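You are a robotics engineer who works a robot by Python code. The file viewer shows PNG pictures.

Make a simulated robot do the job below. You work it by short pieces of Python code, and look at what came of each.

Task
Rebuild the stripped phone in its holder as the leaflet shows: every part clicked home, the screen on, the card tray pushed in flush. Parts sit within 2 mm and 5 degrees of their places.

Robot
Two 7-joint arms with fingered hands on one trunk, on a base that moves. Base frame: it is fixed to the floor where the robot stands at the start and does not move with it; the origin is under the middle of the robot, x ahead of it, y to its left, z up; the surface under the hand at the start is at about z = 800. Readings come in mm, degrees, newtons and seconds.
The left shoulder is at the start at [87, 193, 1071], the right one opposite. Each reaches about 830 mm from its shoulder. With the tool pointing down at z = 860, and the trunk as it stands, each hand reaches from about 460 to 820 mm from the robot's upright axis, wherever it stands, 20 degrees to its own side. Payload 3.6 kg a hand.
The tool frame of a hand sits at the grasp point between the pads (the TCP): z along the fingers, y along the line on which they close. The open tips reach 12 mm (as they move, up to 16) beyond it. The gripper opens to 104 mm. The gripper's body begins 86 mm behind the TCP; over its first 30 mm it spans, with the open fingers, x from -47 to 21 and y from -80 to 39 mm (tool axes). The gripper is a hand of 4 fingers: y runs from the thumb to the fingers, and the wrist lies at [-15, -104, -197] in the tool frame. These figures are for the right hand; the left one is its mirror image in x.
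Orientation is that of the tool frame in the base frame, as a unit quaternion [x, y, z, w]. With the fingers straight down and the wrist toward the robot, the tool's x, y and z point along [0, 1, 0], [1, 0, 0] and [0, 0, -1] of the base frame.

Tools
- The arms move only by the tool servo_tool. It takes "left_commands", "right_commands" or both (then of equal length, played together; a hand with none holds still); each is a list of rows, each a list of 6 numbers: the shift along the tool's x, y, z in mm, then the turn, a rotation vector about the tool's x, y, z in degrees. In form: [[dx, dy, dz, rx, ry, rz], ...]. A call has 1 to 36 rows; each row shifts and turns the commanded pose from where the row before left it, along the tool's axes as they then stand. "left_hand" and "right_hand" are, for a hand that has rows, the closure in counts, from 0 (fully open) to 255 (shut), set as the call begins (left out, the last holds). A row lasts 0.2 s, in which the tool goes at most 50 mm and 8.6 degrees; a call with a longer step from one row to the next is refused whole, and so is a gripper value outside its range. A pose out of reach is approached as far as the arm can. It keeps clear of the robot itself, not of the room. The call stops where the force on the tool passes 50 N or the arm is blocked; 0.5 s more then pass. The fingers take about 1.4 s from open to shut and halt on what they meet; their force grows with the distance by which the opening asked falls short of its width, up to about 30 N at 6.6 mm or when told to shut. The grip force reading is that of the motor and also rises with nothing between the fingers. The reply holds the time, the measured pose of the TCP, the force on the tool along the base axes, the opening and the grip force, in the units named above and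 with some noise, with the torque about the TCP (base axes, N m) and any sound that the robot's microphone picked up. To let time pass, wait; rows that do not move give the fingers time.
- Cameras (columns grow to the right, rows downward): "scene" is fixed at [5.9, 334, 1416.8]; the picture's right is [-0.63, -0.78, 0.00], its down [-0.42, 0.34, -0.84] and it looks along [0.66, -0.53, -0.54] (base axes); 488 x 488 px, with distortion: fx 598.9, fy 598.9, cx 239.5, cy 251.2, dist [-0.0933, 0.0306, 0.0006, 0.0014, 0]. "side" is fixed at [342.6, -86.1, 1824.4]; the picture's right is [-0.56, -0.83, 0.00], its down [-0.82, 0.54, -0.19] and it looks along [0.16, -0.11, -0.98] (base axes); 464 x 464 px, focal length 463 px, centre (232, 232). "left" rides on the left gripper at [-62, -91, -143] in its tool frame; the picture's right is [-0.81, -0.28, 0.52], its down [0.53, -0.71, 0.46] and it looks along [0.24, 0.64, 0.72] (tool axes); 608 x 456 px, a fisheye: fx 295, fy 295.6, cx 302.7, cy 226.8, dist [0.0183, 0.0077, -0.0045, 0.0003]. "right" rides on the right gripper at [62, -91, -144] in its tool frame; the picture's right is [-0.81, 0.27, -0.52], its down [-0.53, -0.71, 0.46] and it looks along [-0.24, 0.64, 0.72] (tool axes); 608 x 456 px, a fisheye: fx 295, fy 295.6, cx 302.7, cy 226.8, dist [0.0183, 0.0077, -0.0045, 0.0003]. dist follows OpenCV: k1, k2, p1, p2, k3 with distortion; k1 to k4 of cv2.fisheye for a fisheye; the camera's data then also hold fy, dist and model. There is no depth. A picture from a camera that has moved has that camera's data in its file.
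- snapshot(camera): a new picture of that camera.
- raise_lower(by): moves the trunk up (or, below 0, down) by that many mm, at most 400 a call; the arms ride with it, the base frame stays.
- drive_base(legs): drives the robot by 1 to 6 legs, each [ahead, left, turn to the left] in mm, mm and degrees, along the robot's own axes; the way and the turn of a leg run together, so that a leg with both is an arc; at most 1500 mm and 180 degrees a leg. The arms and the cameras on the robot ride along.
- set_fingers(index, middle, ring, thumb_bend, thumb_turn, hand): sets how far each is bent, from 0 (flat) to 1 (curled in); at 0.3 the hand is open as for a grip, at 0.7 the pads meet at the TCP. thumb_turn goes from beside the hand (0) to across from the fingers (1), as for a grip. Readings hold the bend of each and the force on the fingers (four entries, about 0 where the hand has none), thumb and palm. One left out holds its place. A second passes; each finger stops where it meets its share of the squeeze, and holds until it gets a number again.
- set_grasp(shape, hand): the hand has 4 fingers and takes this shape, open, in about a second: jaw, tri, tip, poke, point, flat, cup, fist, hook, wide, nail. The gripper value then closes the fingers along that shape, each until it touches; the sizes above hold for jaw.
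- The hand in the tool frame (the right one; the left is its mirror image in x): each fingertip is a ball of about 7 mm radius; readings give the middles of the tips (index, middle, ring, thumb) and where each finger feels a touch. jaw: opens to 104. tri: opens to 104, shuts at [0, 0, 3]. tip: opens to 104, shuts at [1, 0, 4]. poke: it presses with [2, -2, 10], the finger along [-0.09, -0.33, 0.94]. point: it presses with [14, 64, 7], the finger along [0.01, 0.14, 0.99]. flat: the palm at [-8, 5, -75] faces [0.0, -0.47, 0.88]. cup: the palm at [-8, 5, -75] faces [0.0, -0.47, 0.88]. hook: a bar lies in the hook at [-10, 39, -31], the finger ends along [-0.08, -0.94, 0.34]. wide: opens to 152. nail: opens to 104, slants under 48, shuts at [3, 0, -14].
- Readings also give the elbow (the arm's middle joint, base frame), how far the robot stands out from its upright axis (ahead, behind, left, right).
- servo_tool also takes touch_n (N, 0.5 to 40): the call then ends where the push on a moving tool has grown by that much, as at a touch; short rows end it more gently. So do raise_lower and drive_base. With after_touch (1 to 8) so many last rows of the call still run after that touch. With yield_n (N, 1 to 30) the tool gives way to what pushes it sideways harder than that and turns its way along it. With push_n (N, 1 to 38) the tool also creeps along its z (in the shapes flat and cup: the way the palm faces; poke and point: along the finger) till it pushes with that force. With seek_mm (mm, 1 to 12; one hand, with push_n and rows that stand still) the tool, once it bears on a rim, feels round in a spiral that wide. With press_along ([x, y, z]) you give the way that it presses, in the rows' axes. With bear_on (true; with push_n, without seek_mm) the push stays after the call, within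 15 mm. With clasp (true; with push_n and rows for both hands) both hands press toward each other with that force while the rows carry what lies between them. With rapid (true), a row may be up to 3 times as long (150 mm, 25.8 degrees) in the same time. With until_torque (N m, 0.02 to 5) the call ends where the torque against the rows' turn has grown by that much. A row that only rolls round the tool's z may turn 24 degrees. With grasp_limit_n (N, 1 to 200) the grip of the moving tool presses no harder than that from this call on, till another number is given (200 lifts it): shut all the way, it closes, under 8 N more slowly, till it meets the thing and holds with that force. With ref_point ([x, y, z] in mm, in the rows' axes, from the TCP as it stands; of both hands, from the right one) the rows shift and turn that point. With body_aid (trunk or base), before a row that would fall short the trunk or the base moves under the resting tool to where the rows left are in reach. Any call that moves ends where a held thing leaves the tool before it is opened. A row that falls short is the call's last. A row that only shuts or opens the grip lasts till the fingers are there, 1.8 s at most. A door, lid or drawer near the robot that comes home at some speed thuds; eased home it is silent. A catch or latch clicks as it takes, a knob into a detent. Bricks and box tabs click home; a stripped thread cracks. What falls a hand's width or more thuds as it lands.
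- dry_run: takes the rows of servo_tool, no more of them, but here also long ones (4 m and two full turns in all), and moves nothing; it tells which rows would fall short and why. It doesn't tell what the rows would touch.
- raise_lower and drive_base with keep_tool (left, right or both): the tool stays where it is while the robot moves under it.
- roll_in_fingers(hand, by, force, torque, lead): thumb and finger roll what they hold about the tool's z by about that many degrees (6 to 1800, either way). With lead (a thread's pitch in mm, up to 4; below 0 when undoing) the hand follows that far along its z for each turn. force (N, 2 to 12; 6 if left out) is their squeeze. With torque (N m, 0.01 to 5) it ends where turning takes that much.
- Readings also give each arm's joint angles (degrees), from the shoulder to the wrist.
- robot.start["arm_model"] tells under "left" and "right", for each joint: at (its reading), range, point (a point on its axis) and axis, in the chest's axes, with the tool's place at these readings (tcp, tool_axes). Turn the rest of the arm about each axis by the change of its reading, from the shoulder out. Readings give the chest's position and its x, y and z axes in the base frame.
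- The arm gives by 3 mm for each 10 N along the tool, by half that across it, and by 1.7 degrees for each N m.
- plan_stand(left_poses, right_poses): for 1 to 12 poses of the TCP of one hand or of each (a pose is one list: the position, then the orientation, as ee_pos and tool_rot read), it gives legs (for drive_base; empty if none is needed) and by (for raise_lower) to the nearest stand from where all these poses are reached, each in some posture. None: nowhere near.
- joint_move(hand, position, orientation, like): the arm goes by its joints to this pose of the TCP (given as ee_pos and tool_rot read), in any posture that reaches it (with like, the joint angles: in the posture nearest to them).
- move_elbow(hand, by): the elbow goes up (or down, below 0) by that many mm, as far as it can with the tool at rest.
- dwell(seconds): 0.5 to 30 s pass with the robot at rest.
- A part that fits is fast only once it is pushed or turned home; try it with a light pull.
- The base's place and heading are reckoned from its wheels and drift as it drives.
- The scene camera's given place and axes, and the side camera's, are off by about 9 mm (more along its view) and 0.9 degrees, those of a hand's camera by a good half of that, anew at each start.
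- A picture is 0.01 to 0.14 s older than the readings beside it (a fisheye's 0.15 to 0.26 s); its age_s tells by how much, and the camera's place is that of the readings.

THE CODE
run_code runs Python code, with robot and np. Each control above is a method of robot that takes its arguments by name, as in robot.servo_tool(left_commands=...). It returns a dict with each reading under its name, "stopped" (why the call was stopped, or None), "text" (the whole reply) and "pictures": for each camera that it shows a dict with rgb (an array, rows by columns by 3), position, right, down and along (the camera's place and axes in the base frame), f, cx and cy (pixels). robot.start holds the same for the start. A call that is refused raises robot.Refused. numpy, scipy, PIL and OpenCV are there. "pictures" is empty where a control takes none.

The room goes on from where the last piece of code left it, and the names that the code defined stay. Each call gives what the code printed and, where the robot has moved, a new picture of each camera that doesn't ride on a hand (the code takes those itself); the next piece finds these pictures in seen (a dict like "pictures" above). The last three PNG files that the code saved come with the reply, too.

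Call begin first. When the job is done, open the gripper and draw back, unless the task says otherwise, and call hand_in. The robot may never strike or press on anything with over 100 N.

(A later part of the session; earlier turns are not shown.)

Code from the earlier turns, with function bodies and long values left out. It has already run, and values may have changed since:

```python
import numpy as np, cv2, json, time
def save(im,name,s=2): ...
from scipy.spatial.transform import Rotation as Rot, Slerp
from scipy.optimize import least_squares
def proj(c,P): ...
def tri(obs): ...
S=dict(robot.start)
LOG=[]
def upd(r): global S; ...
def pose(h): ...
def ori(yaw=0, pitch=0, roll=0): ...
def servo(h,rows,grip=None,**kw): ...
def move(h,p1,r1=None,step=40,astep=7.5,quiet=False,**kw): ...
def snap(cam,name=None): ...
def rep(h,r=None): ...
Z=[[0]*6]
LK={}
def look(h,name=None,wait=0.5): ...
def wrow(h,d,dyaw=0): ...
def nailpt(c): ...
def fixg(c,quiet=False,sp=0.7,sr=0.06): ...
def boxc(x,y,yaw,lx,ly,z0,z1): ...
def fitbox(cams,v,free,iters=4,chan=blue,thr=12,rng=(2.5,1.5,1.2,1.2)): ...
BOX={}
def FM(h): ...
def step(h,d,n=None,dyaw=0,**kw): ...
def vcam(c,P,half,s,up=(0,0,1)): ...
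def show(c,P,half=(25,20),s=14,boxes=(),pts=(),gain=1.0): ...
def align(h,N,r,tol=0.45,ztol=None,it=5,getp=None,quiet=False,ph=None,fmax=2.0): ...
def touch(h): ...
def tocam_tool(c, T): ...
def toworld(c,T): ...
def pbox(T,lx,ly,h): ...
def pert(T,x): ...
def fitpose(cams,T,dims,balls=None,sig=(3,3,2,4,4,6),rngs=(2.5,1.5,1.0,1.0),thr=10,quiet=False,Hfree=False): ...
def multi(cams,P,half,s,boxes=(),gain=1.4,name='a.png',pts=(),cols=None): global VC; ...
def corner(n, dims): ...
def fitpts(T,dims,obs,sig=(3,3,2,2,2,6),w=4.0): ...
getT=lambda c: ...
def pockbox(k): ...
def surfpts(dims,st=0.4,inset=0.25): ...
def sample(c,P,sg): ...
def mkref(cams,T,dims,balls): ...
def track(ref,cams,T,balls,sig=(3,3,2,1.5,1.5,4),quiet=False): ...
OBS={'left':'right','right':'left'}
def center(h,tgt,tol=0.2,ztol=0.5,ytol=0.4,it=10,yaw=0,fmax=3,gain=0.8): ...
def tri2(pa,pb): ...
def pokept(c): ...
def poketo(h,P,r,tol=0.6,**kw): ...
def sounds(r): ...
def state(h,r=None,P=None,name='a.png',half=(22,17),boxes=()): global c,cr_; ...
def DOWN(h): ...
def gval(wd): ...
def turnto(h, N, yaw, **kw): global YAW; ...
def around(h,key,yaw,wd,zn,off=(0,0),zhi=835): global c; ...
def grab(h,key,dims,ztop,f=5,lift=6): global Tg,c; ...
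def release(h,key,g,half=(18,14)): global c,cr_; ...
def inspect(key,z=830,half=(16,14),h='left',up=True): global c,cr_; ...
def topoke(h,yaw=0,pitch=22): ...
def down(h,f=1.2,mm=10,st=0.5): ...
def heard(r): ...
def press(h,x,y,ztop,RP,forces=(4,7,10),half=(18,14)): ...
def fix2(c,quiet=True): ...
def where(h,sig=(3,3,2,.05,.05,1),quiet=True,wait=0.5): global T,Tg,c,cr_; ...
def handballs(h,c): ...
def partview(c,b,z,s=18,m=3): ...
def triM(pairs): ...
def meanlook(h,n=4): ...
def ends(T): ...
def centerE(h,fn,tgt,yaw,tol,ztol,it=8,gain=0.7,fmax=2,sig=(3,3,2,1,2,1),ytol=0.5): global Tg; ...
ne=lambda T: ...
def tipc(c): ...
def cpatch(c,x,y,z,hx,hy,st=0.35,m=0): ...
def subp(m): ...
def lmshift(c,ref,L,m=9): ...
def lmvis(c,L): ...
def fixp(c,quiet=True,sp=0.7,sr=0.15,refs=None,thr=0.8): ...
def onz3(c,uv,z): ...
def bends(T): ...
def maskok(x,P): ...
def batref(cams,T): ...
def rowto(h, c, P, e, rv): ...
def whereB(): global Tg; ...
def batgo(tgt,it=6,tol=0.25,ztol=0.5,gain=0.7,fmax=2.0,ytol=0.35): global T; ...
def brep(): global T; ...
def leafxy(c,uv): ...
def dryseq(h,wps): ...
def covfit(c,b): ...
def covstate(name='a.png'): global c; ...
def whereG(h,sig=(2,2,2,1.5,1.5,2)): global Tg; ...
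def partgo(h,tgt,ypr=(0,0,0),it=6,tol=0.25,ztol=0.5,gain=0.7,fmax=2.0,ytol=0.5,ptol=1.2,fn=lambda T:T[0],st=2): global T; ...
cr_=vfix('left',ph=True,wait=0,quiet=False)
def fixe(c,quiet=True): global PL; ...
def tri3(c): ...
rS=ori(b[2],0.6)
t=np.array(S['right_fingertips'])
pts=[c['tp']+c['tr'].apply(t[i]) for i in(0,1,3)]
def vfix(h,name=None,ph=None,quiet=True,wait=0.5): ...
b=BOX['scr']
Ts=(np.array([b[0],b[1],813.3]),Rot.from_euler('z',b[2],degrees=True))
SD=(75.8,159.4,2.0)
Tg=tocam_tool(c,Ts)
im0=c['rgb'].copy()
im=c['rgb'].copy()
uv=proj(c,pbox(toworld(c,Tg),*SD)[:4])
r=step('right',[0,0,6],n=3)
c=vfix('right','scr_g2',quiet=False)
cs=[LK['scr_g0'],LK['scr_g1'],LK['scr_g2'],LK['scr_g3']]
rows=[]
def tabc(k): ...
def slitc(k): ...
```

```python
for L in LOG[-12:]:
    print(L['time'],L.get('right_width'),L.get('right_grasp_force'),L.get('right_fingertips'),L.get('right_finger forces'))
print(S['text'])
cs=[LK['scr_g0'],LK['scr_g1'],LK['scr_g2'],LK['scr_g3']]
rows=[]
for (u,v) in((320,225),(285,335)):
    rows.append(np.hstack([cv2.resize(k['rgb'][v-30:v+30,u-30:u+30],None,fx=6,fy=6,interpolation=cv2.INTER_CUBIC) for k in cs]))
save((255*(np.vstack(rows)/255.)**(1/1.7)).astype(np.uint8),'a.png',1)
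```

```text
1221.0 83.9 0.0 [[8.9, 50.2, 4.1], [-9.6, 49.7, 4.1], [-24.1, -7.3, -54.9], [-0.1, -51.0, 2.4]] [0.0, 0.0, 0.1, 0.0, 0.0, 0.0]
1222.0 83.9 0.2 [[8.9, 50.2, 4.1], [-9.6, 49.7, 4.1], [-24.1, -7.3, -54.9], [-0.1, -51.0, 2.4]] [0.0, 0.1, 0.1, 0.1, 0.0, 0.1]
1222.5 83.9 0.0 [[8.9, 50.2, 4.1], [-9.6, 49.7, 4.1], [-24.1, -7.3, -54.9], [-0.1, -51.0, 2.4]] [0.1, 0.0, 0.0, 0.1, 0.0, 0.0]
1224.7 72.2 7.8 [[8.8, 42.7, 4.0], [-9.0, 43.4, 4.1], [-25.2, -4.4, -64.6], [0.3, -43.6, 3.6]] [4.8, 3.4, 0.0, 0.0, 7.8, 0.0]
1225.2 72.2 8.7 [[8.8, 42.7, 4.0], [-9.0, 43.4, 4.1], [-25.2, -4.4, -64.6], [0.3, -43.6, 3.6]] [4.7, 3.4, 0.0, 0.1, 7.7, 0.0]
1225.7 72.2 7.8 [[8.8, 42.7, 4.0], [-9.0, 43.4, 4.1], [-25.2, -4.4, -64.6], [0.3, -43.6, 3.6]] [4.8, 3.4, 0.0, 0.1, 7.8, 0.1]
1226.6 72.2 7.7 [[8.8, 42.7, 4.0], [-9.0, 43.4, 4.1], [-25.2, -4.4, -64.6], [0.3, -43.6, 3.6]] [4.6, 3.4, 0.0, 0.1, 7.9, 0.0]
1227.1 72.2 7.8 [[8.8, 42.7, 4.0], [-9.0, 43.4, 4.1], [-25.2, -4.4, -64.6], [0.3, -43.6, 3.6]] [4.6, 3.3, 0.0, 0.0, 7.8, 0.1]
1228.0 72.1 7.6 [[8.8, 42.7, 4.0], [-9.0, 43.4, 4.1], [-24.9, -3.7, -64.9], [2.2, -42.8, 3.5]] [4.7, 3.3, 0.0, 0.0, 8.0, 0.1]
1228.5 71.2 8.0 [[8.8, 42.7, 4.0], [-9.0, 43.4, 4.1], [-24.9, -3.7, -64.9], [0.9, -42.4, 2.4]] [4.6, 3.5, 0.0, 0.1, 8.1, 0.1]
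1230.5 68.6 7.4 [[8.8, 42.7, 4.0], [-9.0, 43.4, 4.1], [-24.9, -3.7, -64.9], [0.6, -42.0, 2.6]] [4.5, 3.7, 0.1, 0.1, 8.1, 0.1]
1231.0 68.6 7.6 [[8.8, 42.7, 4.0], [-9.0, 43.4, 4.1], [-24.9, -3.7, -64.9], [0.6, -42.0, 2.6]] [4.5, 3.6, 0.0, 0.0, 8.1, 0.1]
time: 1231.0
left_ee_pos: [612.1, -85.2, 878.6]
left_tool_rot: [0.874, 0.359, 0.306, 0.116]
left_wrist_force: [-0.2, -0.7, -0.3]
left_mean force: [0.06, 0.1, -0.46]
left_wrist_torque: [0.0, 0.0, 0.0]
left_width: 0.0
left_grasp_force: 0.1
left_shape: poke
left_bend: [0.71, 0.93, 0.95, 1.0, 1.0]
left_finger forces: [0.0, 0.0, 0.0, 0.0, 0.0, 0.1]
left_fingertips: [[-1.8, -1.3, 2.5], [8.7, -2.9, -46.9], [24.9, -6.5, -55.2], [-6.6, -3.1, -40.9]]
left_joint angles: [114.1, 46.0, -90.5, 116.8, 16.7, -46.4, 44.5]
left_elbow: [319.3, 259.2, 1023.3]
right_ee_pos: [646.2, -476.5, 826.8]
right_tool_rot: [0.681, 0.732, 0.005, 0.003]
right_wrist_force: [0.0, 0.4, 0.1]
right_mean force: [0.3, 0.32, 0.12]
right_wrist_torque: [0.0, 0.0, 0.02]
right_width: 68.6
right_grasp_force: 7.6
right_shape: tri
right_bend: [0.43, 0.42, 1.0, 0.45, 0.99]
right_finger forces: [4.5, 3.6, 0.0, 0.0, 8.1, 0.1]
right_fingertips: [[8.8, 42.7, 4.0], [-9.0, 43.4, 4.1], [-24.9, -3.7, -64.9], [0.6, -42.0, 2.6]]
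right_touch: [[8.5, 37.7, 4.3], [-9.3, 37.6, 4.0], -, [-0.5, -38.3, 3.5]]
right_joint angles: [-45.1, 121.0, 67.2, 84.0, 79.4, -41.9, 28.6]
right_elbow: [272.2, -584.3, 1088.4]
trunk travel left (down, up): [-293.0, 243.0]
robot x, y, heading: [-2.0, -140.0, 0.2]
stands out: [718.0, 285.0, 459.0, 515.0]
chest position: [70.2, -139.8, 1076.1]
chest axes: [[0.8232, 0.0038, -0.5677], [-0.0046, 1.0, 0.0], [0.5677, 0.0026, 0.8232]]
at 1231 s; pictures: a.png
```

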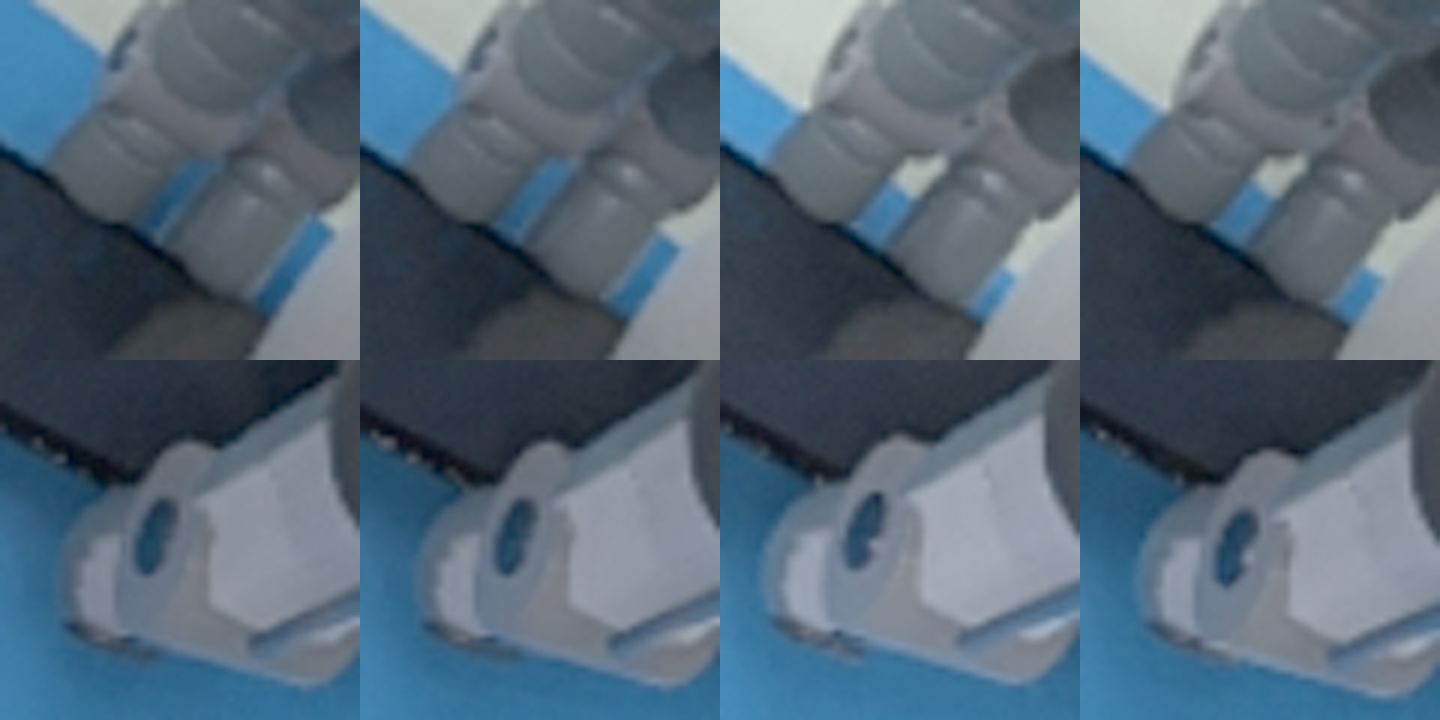

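```python
def gs(h='right'):
    k=snap(h)
    print(S['time'],S[h+'_width'],S[h+'_fingertips'][3],S[h+'_bend'],S[h+'_finger forces'],touch(h)[0][13:] if touch(h) else '',tabc(k).round(1),slitc(k).round(1))
    return k
r=step('right',[0,0,-5],n=4); gs()
for i in range(6):
    upd(robot.dwell(seconds=1.5)); k=gs()
rep('right')
```

```text
1232.3 68.6 [0.6, -42.0, 2.6] [0.43, 0.42, 1.0, 0.45, 0.99] [4.5, 3.6, 0.1, 0.1, 8.1, 0.0] [[9.0, 38.4, 4.3], [-8.7, 37.4, 3.6], -, [0.1, -37.1, 2.6]] [377.2 362.3] [179.1 235.5]
1233.8 68.6 [0.6, -42.0, 2.6] [0.43, 0.42, 1.0, 0.45, 0.99] [4.4, 3.6, 0.1, 0.1, 8.1, 0.0] [[9.2, 38.3, 4.0], [-8.6, 38.5, 4.7], -, [-0.4, -37.1, 3.1]] [377.2 362.3] [179.  235.5]
1235.3 68.6 [0.6, -42.0, 2.6] [0.43, 0.43, 1.0, 0.45, 0.99] [4.3, 4.1, 0.0, 0.0, 8.3, 0.0] [[9.3, 38.3, 3.2], [-7.7, 37.8, 3.7], -, [0.2, -38.3, 2.4]] [379.  361.2] [178.  237.4]
1236.8 68.7 [1.2, -43.1, 3.9] [0.43, 0.43, 1.0, 0.45, 0.99] [4.4, 3.9, 0.0, 0.0, 8.4, 0.0] [[8.7, 37.0, 4.2], [-9.2, 37.6, 2.4], -, [0.4, -38.3, 3.7]] [380.2 361.8] [177.8 237.7]
1238.3 68.7 [1.2, -43.1, 3.9] [0.43, 0.43, 1.0, 0.45, 0.99] [4.5, 3.9, 0.0, 0.0, 8.5, 0.0] [[8.8, 37.5, 4.3], [-9.3, 37.7, 2.7], -, [1.2, -37.4, 3.4]] [380.2 361.8] [177.8 237.8]
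1239.8 68.7 [1.2, -43.1, 3.9] [0.43, 0.43, 1.0, 0.45, 0.99] [4.5, 3.9, 0.0, 0.0, 8.4, 0.1] [[9.0, 37.7, 3.9], [-8.5, 38.8, 3.6], -, [1.3, -37.6, 3.0]] [380.2 361.8] [177.8 237.7]
1241.3 68.7 [1.2, -43.1, 3.9] [0.43, 0.43, 1.0, 0.45, 0.99] [4.4, 3.9, 0.0, 0.1, 8.4, 0.0] [[9.1, 37.6, 3.5], [-9.1, 37.9, 3.1], -, [0.9, -37.2, 3.0]] [380.2 361.8] [177.8 237.7]
right t 1241.3 p [ 647.1 -478.   822.1] ypr [4.1 0.7 0.1] F [1.3, 0.0, -0.8] w 68.7 g 8.0 stop None
at 1241 s; pictures: scene, side
```

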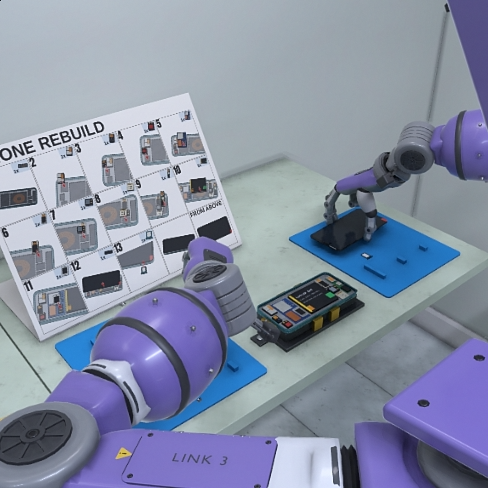

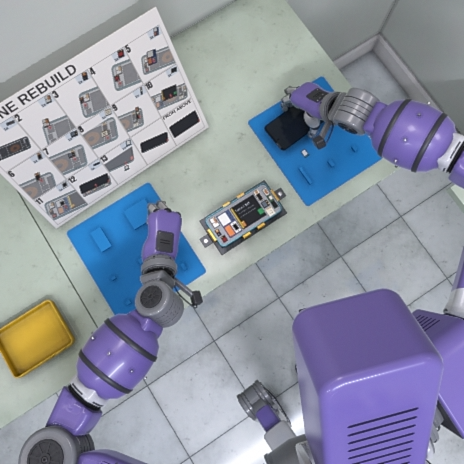

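```python
p,r0=pose('right')
RT=ori(0,0.7,0.1)
print(dryseq('right',[(np.r_[p[:2],850],r0),(np.array([527.5,-243.5,850]),RT)]))
r=move('right',np.r_[p[:2],850],r0,step=3); k=gs()
mid=np.array([587,-400,850.])
if S['right_width']>64 and not r['stopped']:
    r=move('right',mid,ori(2,0.7,0.1),step=7); k=gs()
c=look('right'); save(c['rgb'],'a.png',2)
```

```text
every row is in reach
right fingertips at the last pose, as now bent (base frame): [[568.0, -234.0, 845.0], [569.0, -252.0, 846.0], [521.0, -268.0, 914.0], [483.0, -242.0, 845.0]]
right t 1243.7 p [ 645.4 -477.3  850.2] ypr [4.1 0.7 0.1] F [-0.1, 0.6, -0.3] w 68.7 g 8.0 stop None ["right joints allow a turn about the tool's z of: [90.0, -70.0]"]
1243.7 68.7 [0.2, -43.4, 3.1] [0.43, 0.43, 1.0, 0.45, 0.99] [4.7, 3.4, 0.0, 0.1, 7.9, 0.0] [[9.2, 38.4, 4.2], [-8.2, 37.8, 3.8], -, [0.3, -38.1, 3.4]] [380.3 361.9] [177.8 237.7]
right t 1246.9 p [ 588.2 -399.6  848.5] ypr [ 2.2  1.  -0.2] F [0.0, 0.4, -0.3] w 71.8 g 8.2 stop None ["right joints allow a turn about the tool's z of: [100.0, -120.0]"]
1246.9 71.8 [0.2, -43.4, 3.1] [0.43, 0.43, 1.0, 0.42, 0.99] [4.6, 3.7, 0.0, 0.0, 8.3, 0.1] [[7.1, 37.1, 3.6], [-9.1, 37.5, 4.0], -, [0.0, -37.6, 2.8]] [377.1 362.3] [173.3 230.4]
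at 1247 s; pictures: scene, side, a.png
```

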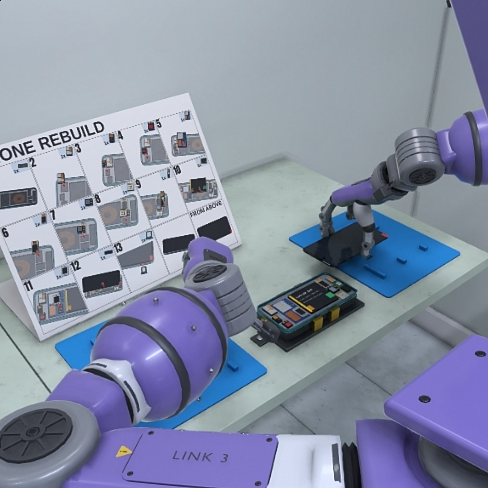

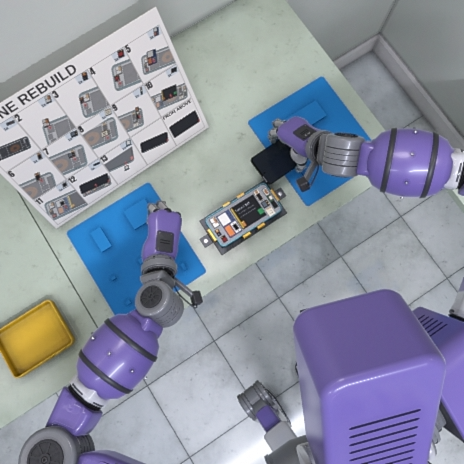

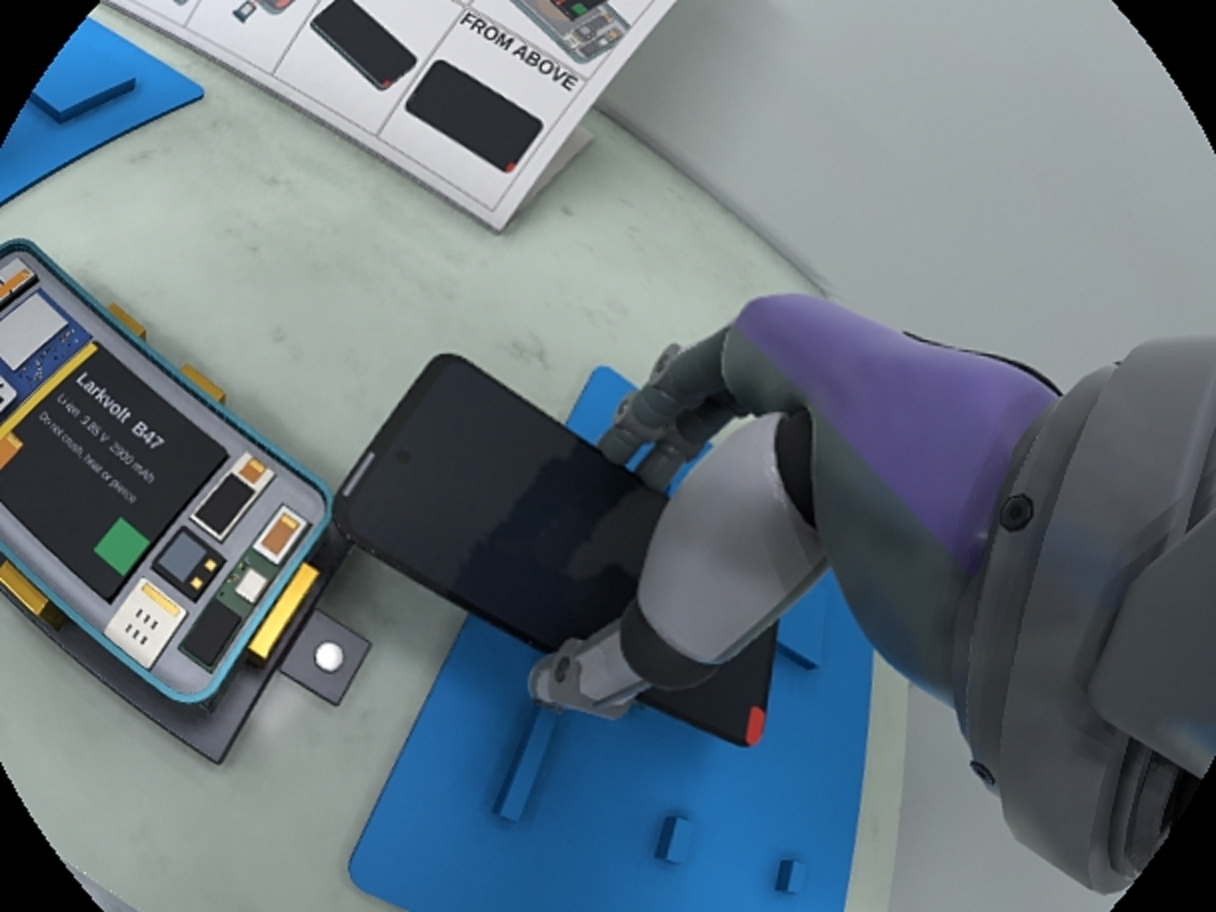

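```python
r=move('right',[527.5,-243.5,849],RT,step=7); k=gs()
c=vfix('right','scr_over_R',ph=True,quiet=False); cl=vfix('left','scr_over_L',ph=True,quiet=False,wait=0)
print(S['right_joint angles'])
save(c['rgb'],'a.png',2); save(cl['rgb'],'b.png',2)
```

```text
right t 1252.6 p [ 526.3 -243.3  850.1] ypr [0.2 0.8 0.2] F [-0.3, -0.5, -1.3] w 72.7 g 8.4 stop None ["right joints allow a turn about the tool's z of: [30.0, -130.0]"]
1252.6 72.7 [0.2, -43.4, 3.1] [0.42, 0.43, 1.0, 0.42, 0.99] [4.2, 3.6, 0.0, 0.0, 8.0, 0.0] [[9.4, 36.8, 3.8], [-9.4, 38.4, 3.9], -, [0.1, -38.6, 2.6]] [379.3 361.3] [173.7 231.9]
fixp right [ 0.21 -0.9   0.24 -0.14 -0.05  0.07] ['tabL', 'clampL', 'baseNL', 'baseNR'] res [0.07 0.09 0.02 0.03]
fixp left [-0.28 -0.64 -0.02 -0.17  0.04  0.16] ['tabL', 'clampL', 'clampN1', 'baseFL', 'clampN2'] res [0.03 0.14 0.42 0.05 0.06]
[-41.1, 136.7, 68.3, 122.5, 53.4, -69.8, 89.5]
at 1253 s; pictures: scene, side, a.png, b.png
```

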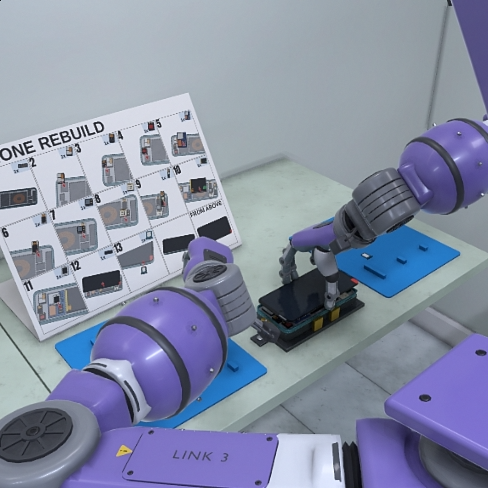

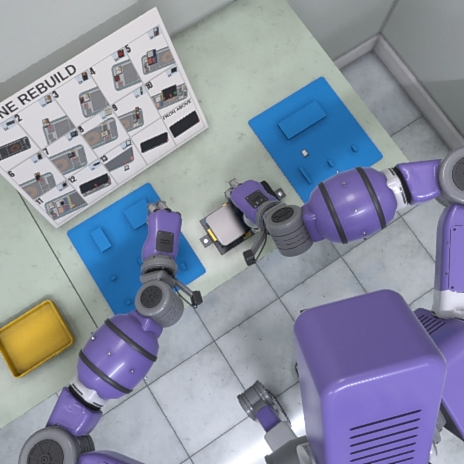

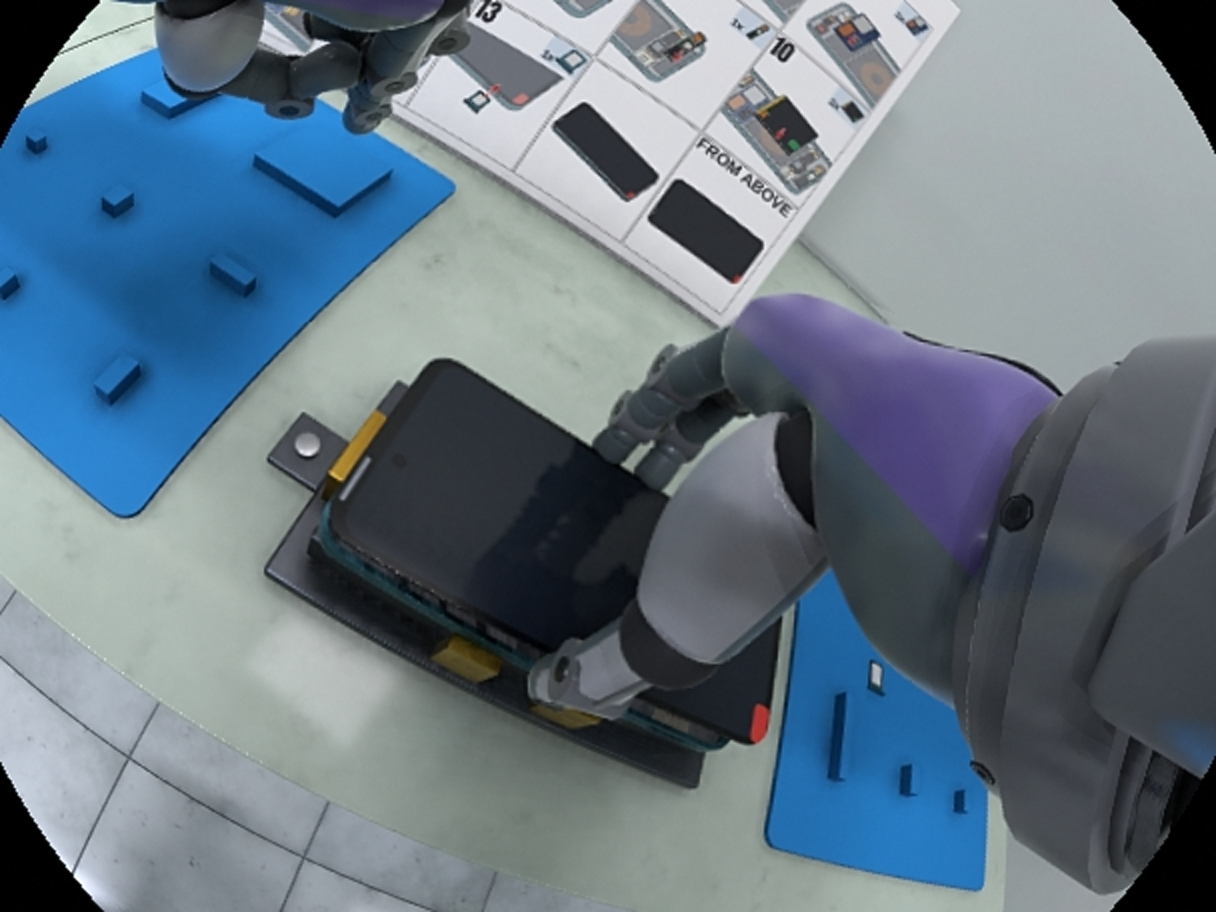

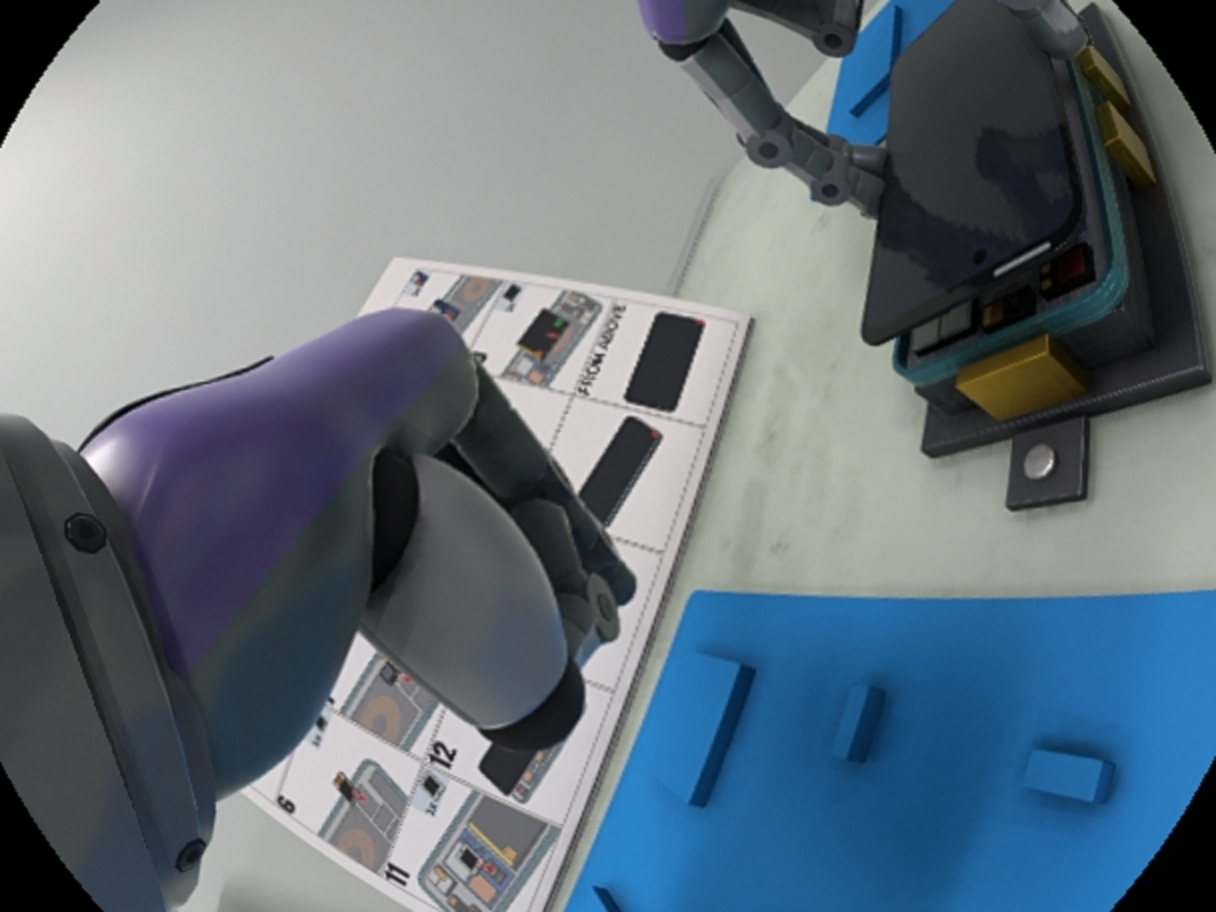

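```python
def rectL(c,T,cx,cy,hx,hy,s=6,z=0):
    xs=np.arange(cx-hx,cx+hx,1/s); ys=np.arange(cy-hy,cy+hy,1/s); X,Y=np.meshgrid(xs,ys,indexing='ij')
    L=np.stack([X,Y,np.full_like(X,z)],-1); uv=proj(c,(T[0]+T[1].apply(L.reshape(-1,3)))).reshape(*X.shape,2).astype(np.float32)
    return cv2.remap(c['rgb'].astype(np.float32),uv[...,0],uv[...,1],cv2.INTER_CUBIC),L
k=LK['scr_top']; 
v,med,n=fitbox([k],np.array(BOX['scr']),[0,1,2,3,4]); print(v,med,n)
T0=(np.array([v[0],v[1],813.3]),Rot.from_euler('z',v[2],degrees=True))
im,L=rectL(k,T0,0,0,42,84,7)
im=(255*(np.clip(im,0,255)/255.)**(1/1.7)).astype(np.uint8)[::-1,::-1].copy()
for x in range(-40,41,10): cv2.line(im,(0,int((42-x)*7)),(8,int((42-x)*7)),(255,255,0))
for y in range(-80,81,10): cv2.line(im,(int((84-y)*7),0),(int((84-y)*7),8),(255,255,0))
save(im,'a.png',1)
```

```text
[ 646.26 -477.24    4.02   75.78  159.45  811.3   813.3 ] 0.1980775190486948 284
at 1253 s; pictures: a.png
```

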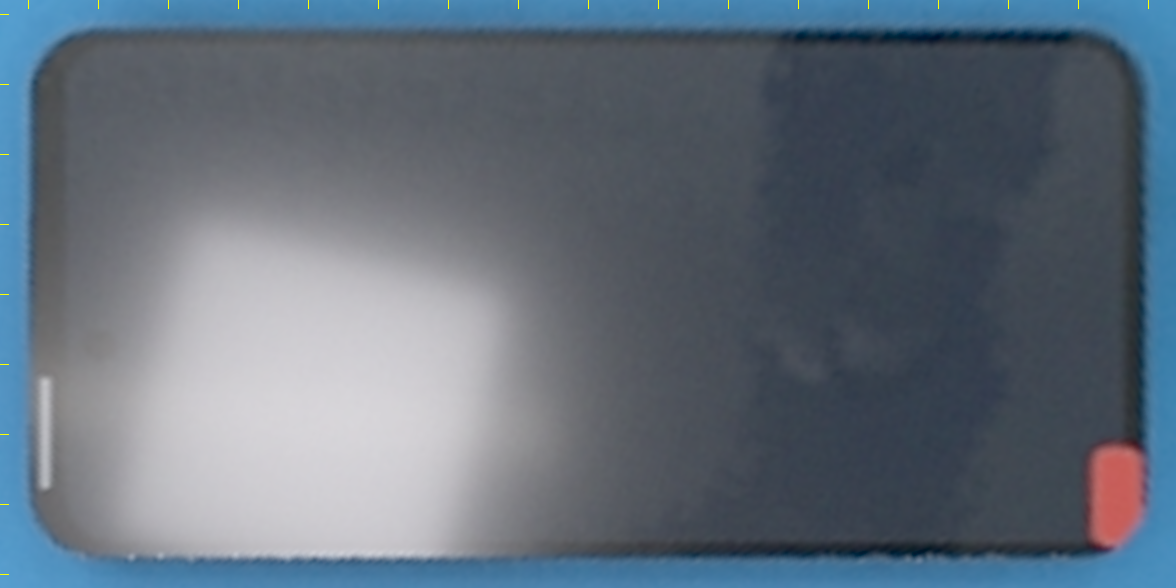

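```python
SF={'slit':np.array([-19.9,77.6,0]),'hole':np.array([-7.3,69.7,0]),'tab':np.array([-28.7,-75.4,0.])}
from scipy import ndimage as ndi
def sfeat(c,T,name,dbg=None,m=4):
    P=SF[name]; hx,hy={'slit':(8+m,1+m),'hole':(2+m,2+m),'tab':(7.5+m,4+m)}[name]
    im,L=rectL(c,T,P[0],P[1],hx,hy,6,P[2]); 
    if name=='tab': g=im[...,0]-im[...,1]-np.abs(im[...,1]-im[...,2])
    elif name=='slit': g=im.min(2)
    else: g=-ndi.gaussian_filter(im.mean(2),2)
    # matched filter
    kx,ky={'slit':(16,2),'hole':(3.5,3.5),'tab':(14,7)}[name]
    inner=ndi.uniform_filter(g,(int(kx*6)|1,int(ky*6)|1),mode='nearest'); outer=ndi.uniform_filter(g,(int((kx+2)*6)|1,int((ky+2)*6)|1),mode='nearest')
    sc=inner-outer; i,j=np.unravel_index(sc.argmax(),sc.shape)
    box=(np.abs(L[...,0]-L[i,j,0])<kx/2+1.2)&(np.abs(L[...,1]-L[i,j,1])<ky/2+(0.9 if name=='slit' else 1.2))
    lo=np.percentile(g[box],15); hi=np.percentile(g[box],92); w=np.clip((g-lo)/(hi-lo+1e-6)*3-1,0,1)*box
    Q=(L*w[...,None]).sum((0,1))/w.sum()
    if dbg is not None:
        d=(255*(np.clip(im,0,255)/255.)**(1/1.7)).astype(np.uint8).copy(); cv2.circle(d,(int((Q[1]-L[0,0,1])*6),int((Q[0]-L[0,0,0])*6)),2,(0,255,0),-1)
        cv2.circle(d,(int((P[1]-L[0,0,1])*6),int((P[0]-L[0,0,0])*6)),4,(255,255,0),1)
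        o=np.zeros((160,110,3),np.uint8); o[:d.shape[0],:d.shape[1]]=d[:160,:110]; dbg.append(o[::-1,::-1])
    return Q,proj(c,T[0]+T[1].apply(Q)),hi-lo
dbg=[]
ob={}
for nm in SF:
    ob[nm]=[]
    for kk in('scr_top','scr_obl'):
        Q,uv,ct=sfeat(LK[kk],T0,nm,dbg); print(nm,kk,Q,ct); ob[nm].append((LK[kk],uv))
    P=tri(ob[nm]); P=P[0] if isinstance(P,tuple) else P
    print(' tri local',T0[1].inv().apply(P-T0[0]))
save(np.hstack(dbg),'a.png',2)
```

```text
slit scr_top [-19.35  77.43   0.  ] 84.275955
slit scr_obl [-19.72  77.48   0.  ] 92.8593
 tri local [-19.34  77.6   -0.32]
hole scr_top [-6.72 70.68  0.  ] 15.876717
hole scr_obl [-7.36 69.57  0.  ] 9.946705
 tri local [-6.6  70.33 -0.48]
tab scr_top [-28.5  -75.34   0.  ] 154.95172
tab scr_obl [-24.81 -75.43   0.  ] 103.73084
 tri local [-28.48 -73.72   3.05]
at 1253 s; pictures: a.png
```

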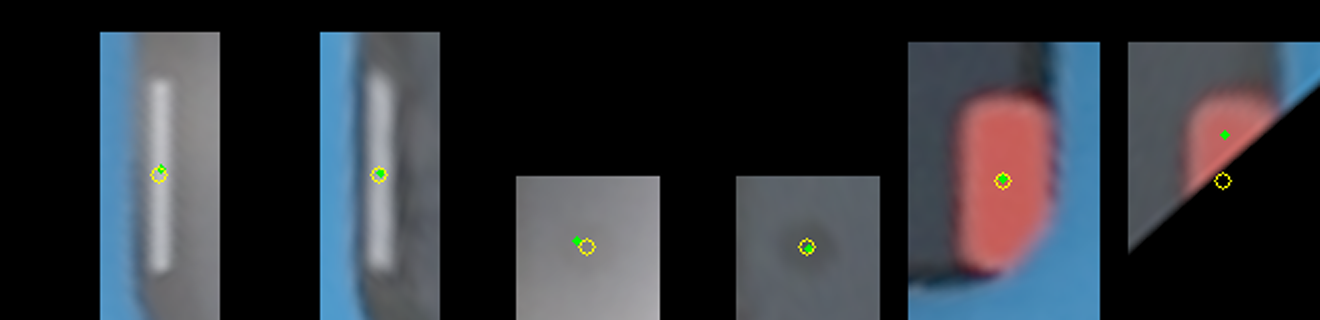

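```python
SF['slit']=np.array([-19.6,77.5,0]); SF['hole']=np.array([-7.3,69.6,0]); SF['tab']=np.array([-28.5,-75.35,0.1])
def scrfit(cams,T,sig=(1.5,1.5,0.8,3,1.0,2),dbg=None,quiet=True,use=None):
    T0_=T; Tn=T
    for it in range(2):
        obs=[]
        for c in cams:
            for nm in (use or {'right':('slit','hole','tab'),'left':('slit','hole')})[c['cam']]:
                Q,uv,ct=sfeat(c,Tn,nm,dbg if it==1 else None,m=4 if it==0 else 2.5); obs.append((c,nm,uv,0.8 if nm=='hole' else 0.4))
        def res(x):
            Tn=pert(T0_,x); return np.r_[np.concatenate([(proj(c,Tn[0]+Tn[1].apply(SF[nm]))-uv)/s for c,nm,uv,s in obs]),x/np.array(sig)]
        s=least_squares(res,np.full(6,1e-4),loss='soft_l1'); Tn=pert(T0_,s.x)
    if not quiet: print('scr',Tn[0],'ypr',Tn[1].as_euler('ZYX',degrees=True),'res',s.fun.round(1))
    return Tn
def rr(lx,ly,rad=9,z=0):
    P=[]
    for (sx,sy,a0) in((1,1,0),(-1,1,90),(-1,-1,180),(1,-1,270)):
        for a in np.radians(np.linspace(a0,a0+90,7)): P.append([sx*(lx/2-rad)+rad*np.cos(a),sy*(ly/2-rad)+rad*np.sin(a),z])
    P=np.array(P); Q=[]
    for i in range(len(P)):
        a,b=P[i],P[(i+1)%len(P)]; n=max(1,int(np.linalg.norm(b-a)/4)); Q+=[a+(b-a)*t/n for t in range(n)]
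    return np.array(Q)
PH=np.array([526.6,-243.9,831.4])
def scrview(cams,T,Ps,half=(24,18),s=12,name='a.png',gain=1.7,draw=True):
    rows=[]
    for c in cams:
        row=[]
        for P in Ps:
            im=show(c,P,half,s,gain=gain); v=vcam(c,P,half,s)
            if draw:
              for W,col in((T[0]+T[1].apply(rr(75.8,159.4)),(255,255,0)),(PH+rr(76,159.8),(255,0,255))):
                for u in proj(v,W): 
                    if np.abs(u).max()<3000: cv2.circle(im,tuple(u.astype(int)),1,col,-1)
            row.append(im)
        rows.append(np.hstack(row))
    save(np.vstack(rows),name,1)
dbg=[]; T=scrfit([c,cl],toworld(c,Tg),dbg=dbg,quiet=False); print(tocam_tool(c,T)[0])
save(np.hstack(dbg),'b.png',2)
scrview([c,cl],T,[[497,-172,838],[556,-172,838],[497,-316,838]],half=(22,22),s=11)
```

```text
scr [ 525.68 -245.22  847.22] ypr [ 0.95 -0.11 -0.36] res [ 0.1 -0.4  0.1 -0.  -0.  -0.   0.1  0.   0.5 -0.3  0.   0.3 -0.  -0.2 -0.1  0.4]
[-0.16 -0.84  2.59]
at 1253 s; pictures: b.png, a.png
```

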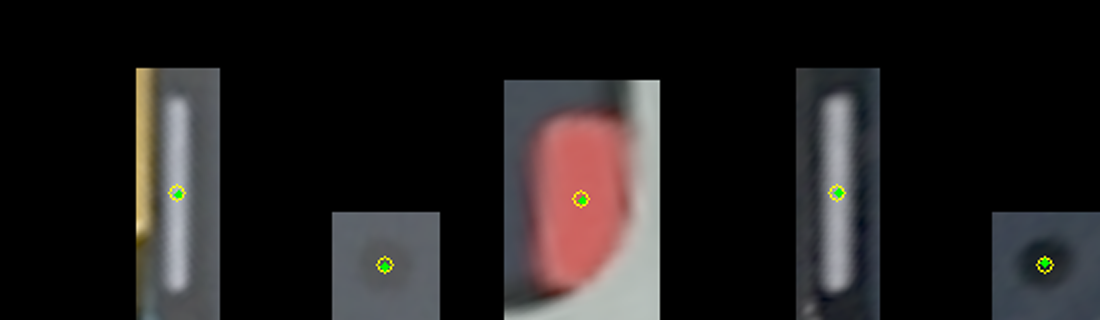

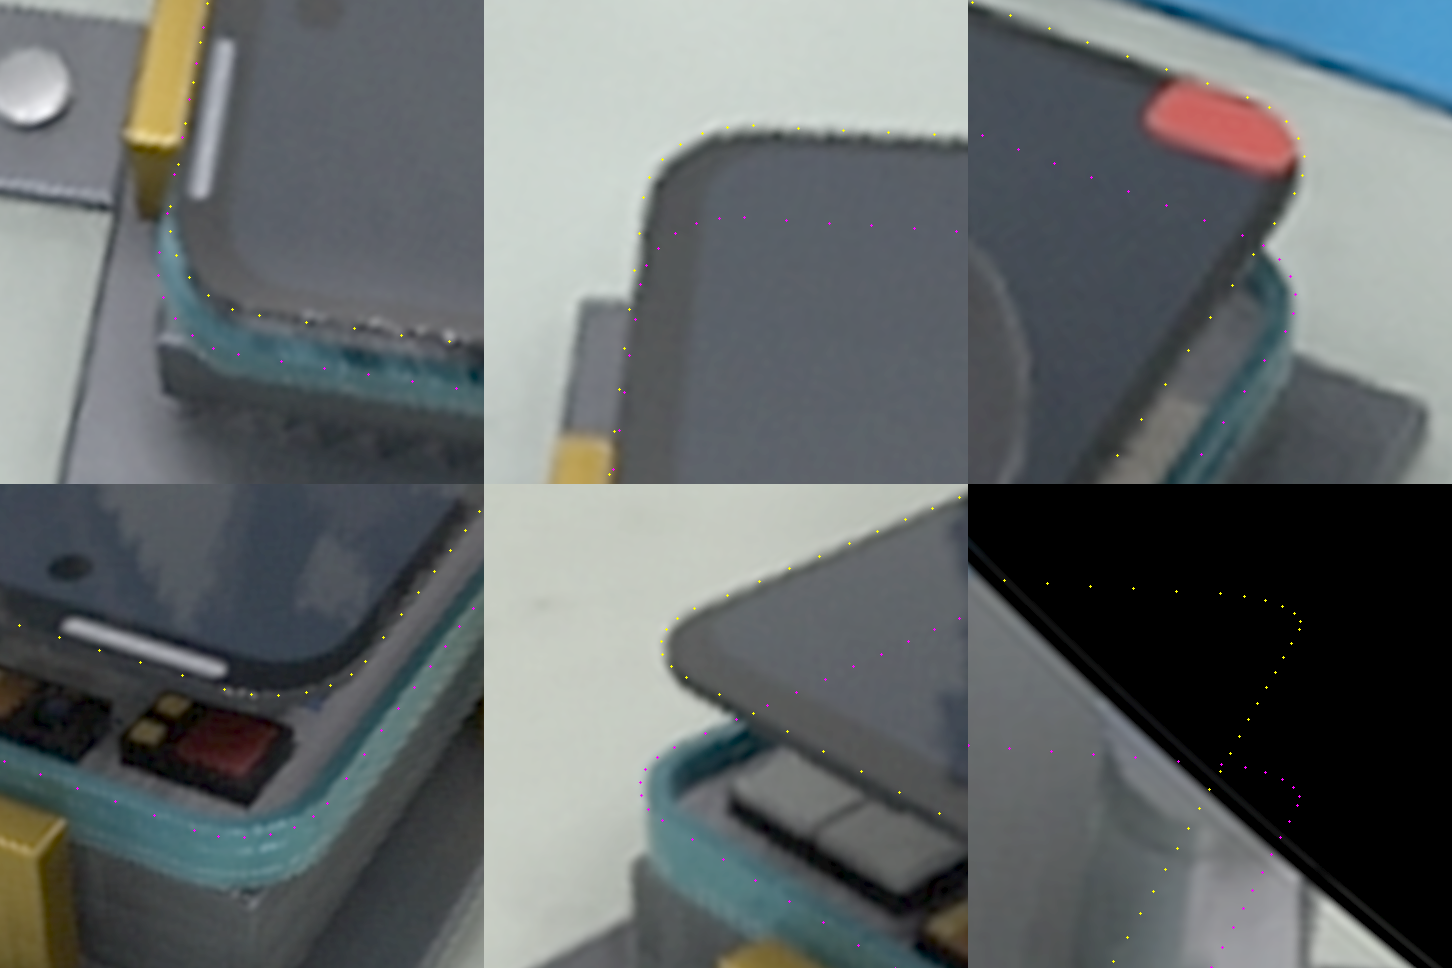

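```python
where_old=where
def where(h,sig=None,quiet=True,wait=0.5):
    global c,cr_,T
    c=vfix(h,ph=True,wait=wait); cr_=vfix(OBS[h],ph=True,wait=0)
    T=scrfit([c,cr_],toworld(c,Tg),quiet=quiet); return T
Tg=tocam_tool(c,T)
T=partgo('right',[526.6,-243.9,843],ypr=(0,0,0),it=3,tol=0.5,ztol=0.8,ytol=0.4,ptol=0.8)
T=partgo('right',[526.6,-243.9,838],ypr=(0,0,0),it=6,tol=0.35,ztol=0.6,ytol=0.3,ptol=0.7)
print(S['right_finger forces'],touch('right'))
scrview([c,cr_],T,[[497,-172,833],[556,-172,833],[497,-316,833]],half=(22,22),s=11)
```

```text
0 err [ 0.93  1.44 -4.29] ypr [ 0.94 -0.16 -0.36] nail 856.2 w 72.7 F [ 0.11  0.17 -0.29]
1 err [ 0.46 -0.11 -0.48] ypr [-1.03 -0.22  0.18] nail 852.5 w 72.3 F [-0.36  0.17 -0.28]
2 err [-0.25 -0.55 -0.43] ypr [ 0.42 -0.27  0.73] nail 852.3 w 72.2 F [ 0.23 -0.12 -0.64]
3 err [-0.64  0.22 -0.24] ypr [ 0.1  -0.29  0.36] nail 852.0 w 72.2 F [ 0.11 -0.12  0.09]
0 err [-0.63  0.3  -5.21] ypr [ 0.09 -0.32  0.36] nail 851.9 w 72.2 F [-0.01  0.07 -0.25]
1 err [ 0.79  1.12 -1.3 ] ypr [ 0.8  -0.52  0.36] nail 848.1 w 72.2 F [ 0.05 -0.06 -0.13]
2 err [-0.41 -0.58 -0.13] ypr [ 0.12 -0.46  0.46] nail 846.9 w 72.0 F [-0.21  0.25 -0.42]
3 err [ 0.22 -0.03  0.23] ypr [-0.68  0.28  0.12] nail 846.6 w 72.0 F [-0.28  0.08 -0.22]
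4 err [-0.52  0.69 -0.69] ypr [-0.25  0.21  0.09] nail 847.5 w 72.0 F [-0.12  0.14 -0.12]
5 err [-0.31  0.87 -0.14] ypr [0.48 0.24 0.02] nail 847.0 w 72.0 F [ 0.12  0.21 -0.65]
6 err [-0.24 -0.58  1.07] ypr [0.32 0.34 0.08] nail 845.7 w 72.0 F [ 0.07 -0.14 -0.41]
[4.4, 3.8, 0.0, 0.0, 8.3, 0.0] ['right_touch: [[8.6, 37.4, 3.0], [-9.2, 37.8, 3.5], -, [-0.1, -37.9, 3.2]]']
at 1265 s; pictures: scene, side, a.png
```

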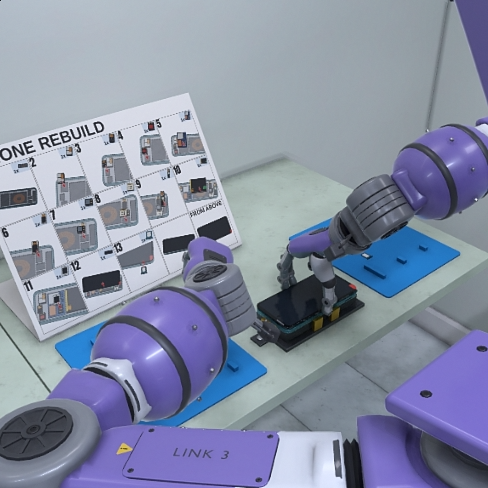

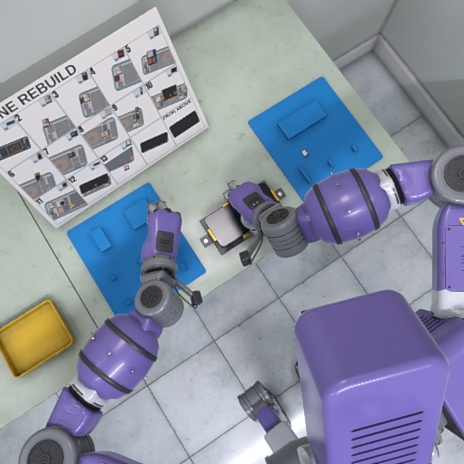

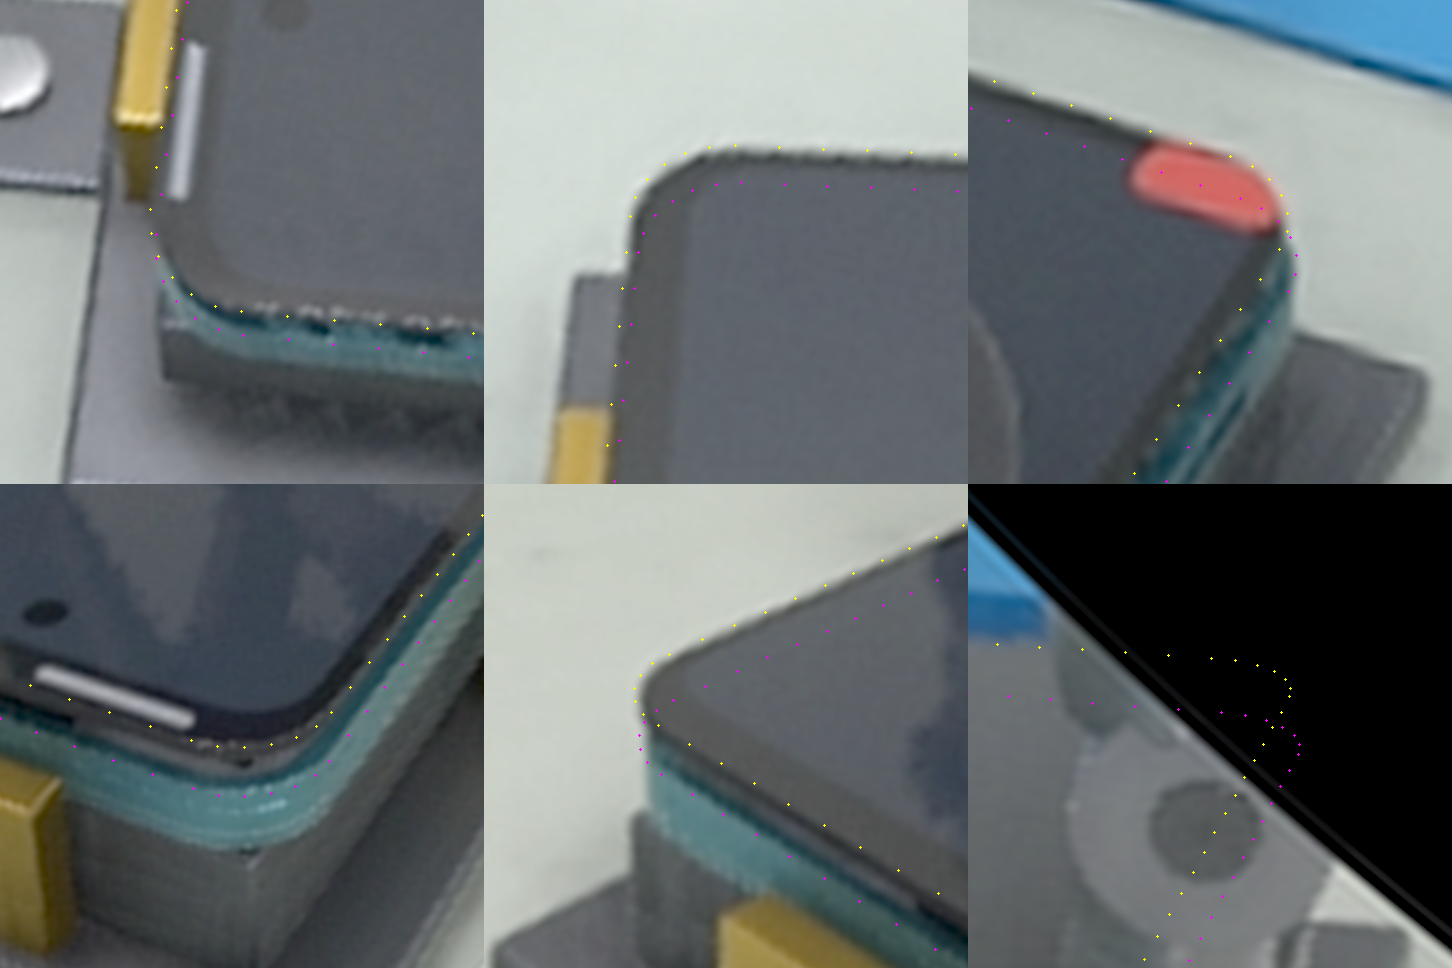

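```python
def sstate(r=None):
    T=whereG('right'); print('at',T[0]-[526.6,-243.9,0],'ypr',T[1].as_euler('ZYX',degrees=True),'F',FM('right'),S['right_finger forces'],touch('right')[0][12:] if touch('right') else '',sounds(r) if r else ''); return T
for i in range(5):
    e=np.array([526.6,-243.9])-T[0][:2]; e=np.where(np.abs(e)>0.3,e*0.5,0)
    r=servo('right',[wrow('right',[e[0],e[1],-0.7])]); T=sstate(r)
    if FM('right')[2]>0.8 or heard(r): break
scrview([c,cr_],T,[[497,-172,833],[556,-172,833],[497,-316,833]],half=(22,22),s=11)
```

```text
at [  0.36  -0.24 836.77] ypr [0.29 0.24 0.09] F [-0.03 -0.1  -0.09] [4.5, 3.8, 0.0, 0.0, 8.3, 0.1]  [[8.6, 38.9, 3.9], [-9.8, 38.2, 3.6], -, [0.0, -38.4, 3.3]] []
at [ -0.95  -0.33 836.69] ypr [0.27 0.2  0.03] F [ 0.09  0.11 -0.14] [4.5, 3.9, 0.0, 0.0, 8.1, 0.1]  [[9.2, 38.0, 3.6], [-8.8, 37.4, 3.6], -, [0.2, -37.7, 3.5]] []
at [  0.13  -0.26 835.96] ypr [0.37 0.22 0.15] F [0.78 0.1  0.31] [4.4, 4.0, 0.0, 0.0, 7.8, 0.0]  [[9.3, 38.3, 3.9], [-8.5, 39.5, 4.4], -, [-0.1, -37.8, 3.0]] []
at [  0.48   0.25 835.29] ypr [-0.24  0.14 -0.73] F [0.59 0.02 1.24] [4.4, 4.5, 0.1, 0.0, 7.5, 0.0]  [[9.5, 37.9, 4.9], [-10.6, 40.4, 7.1], -, [1.4, -38.1, 3.9]] []
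at 1269 s; pictures: scene, side, a.png
```

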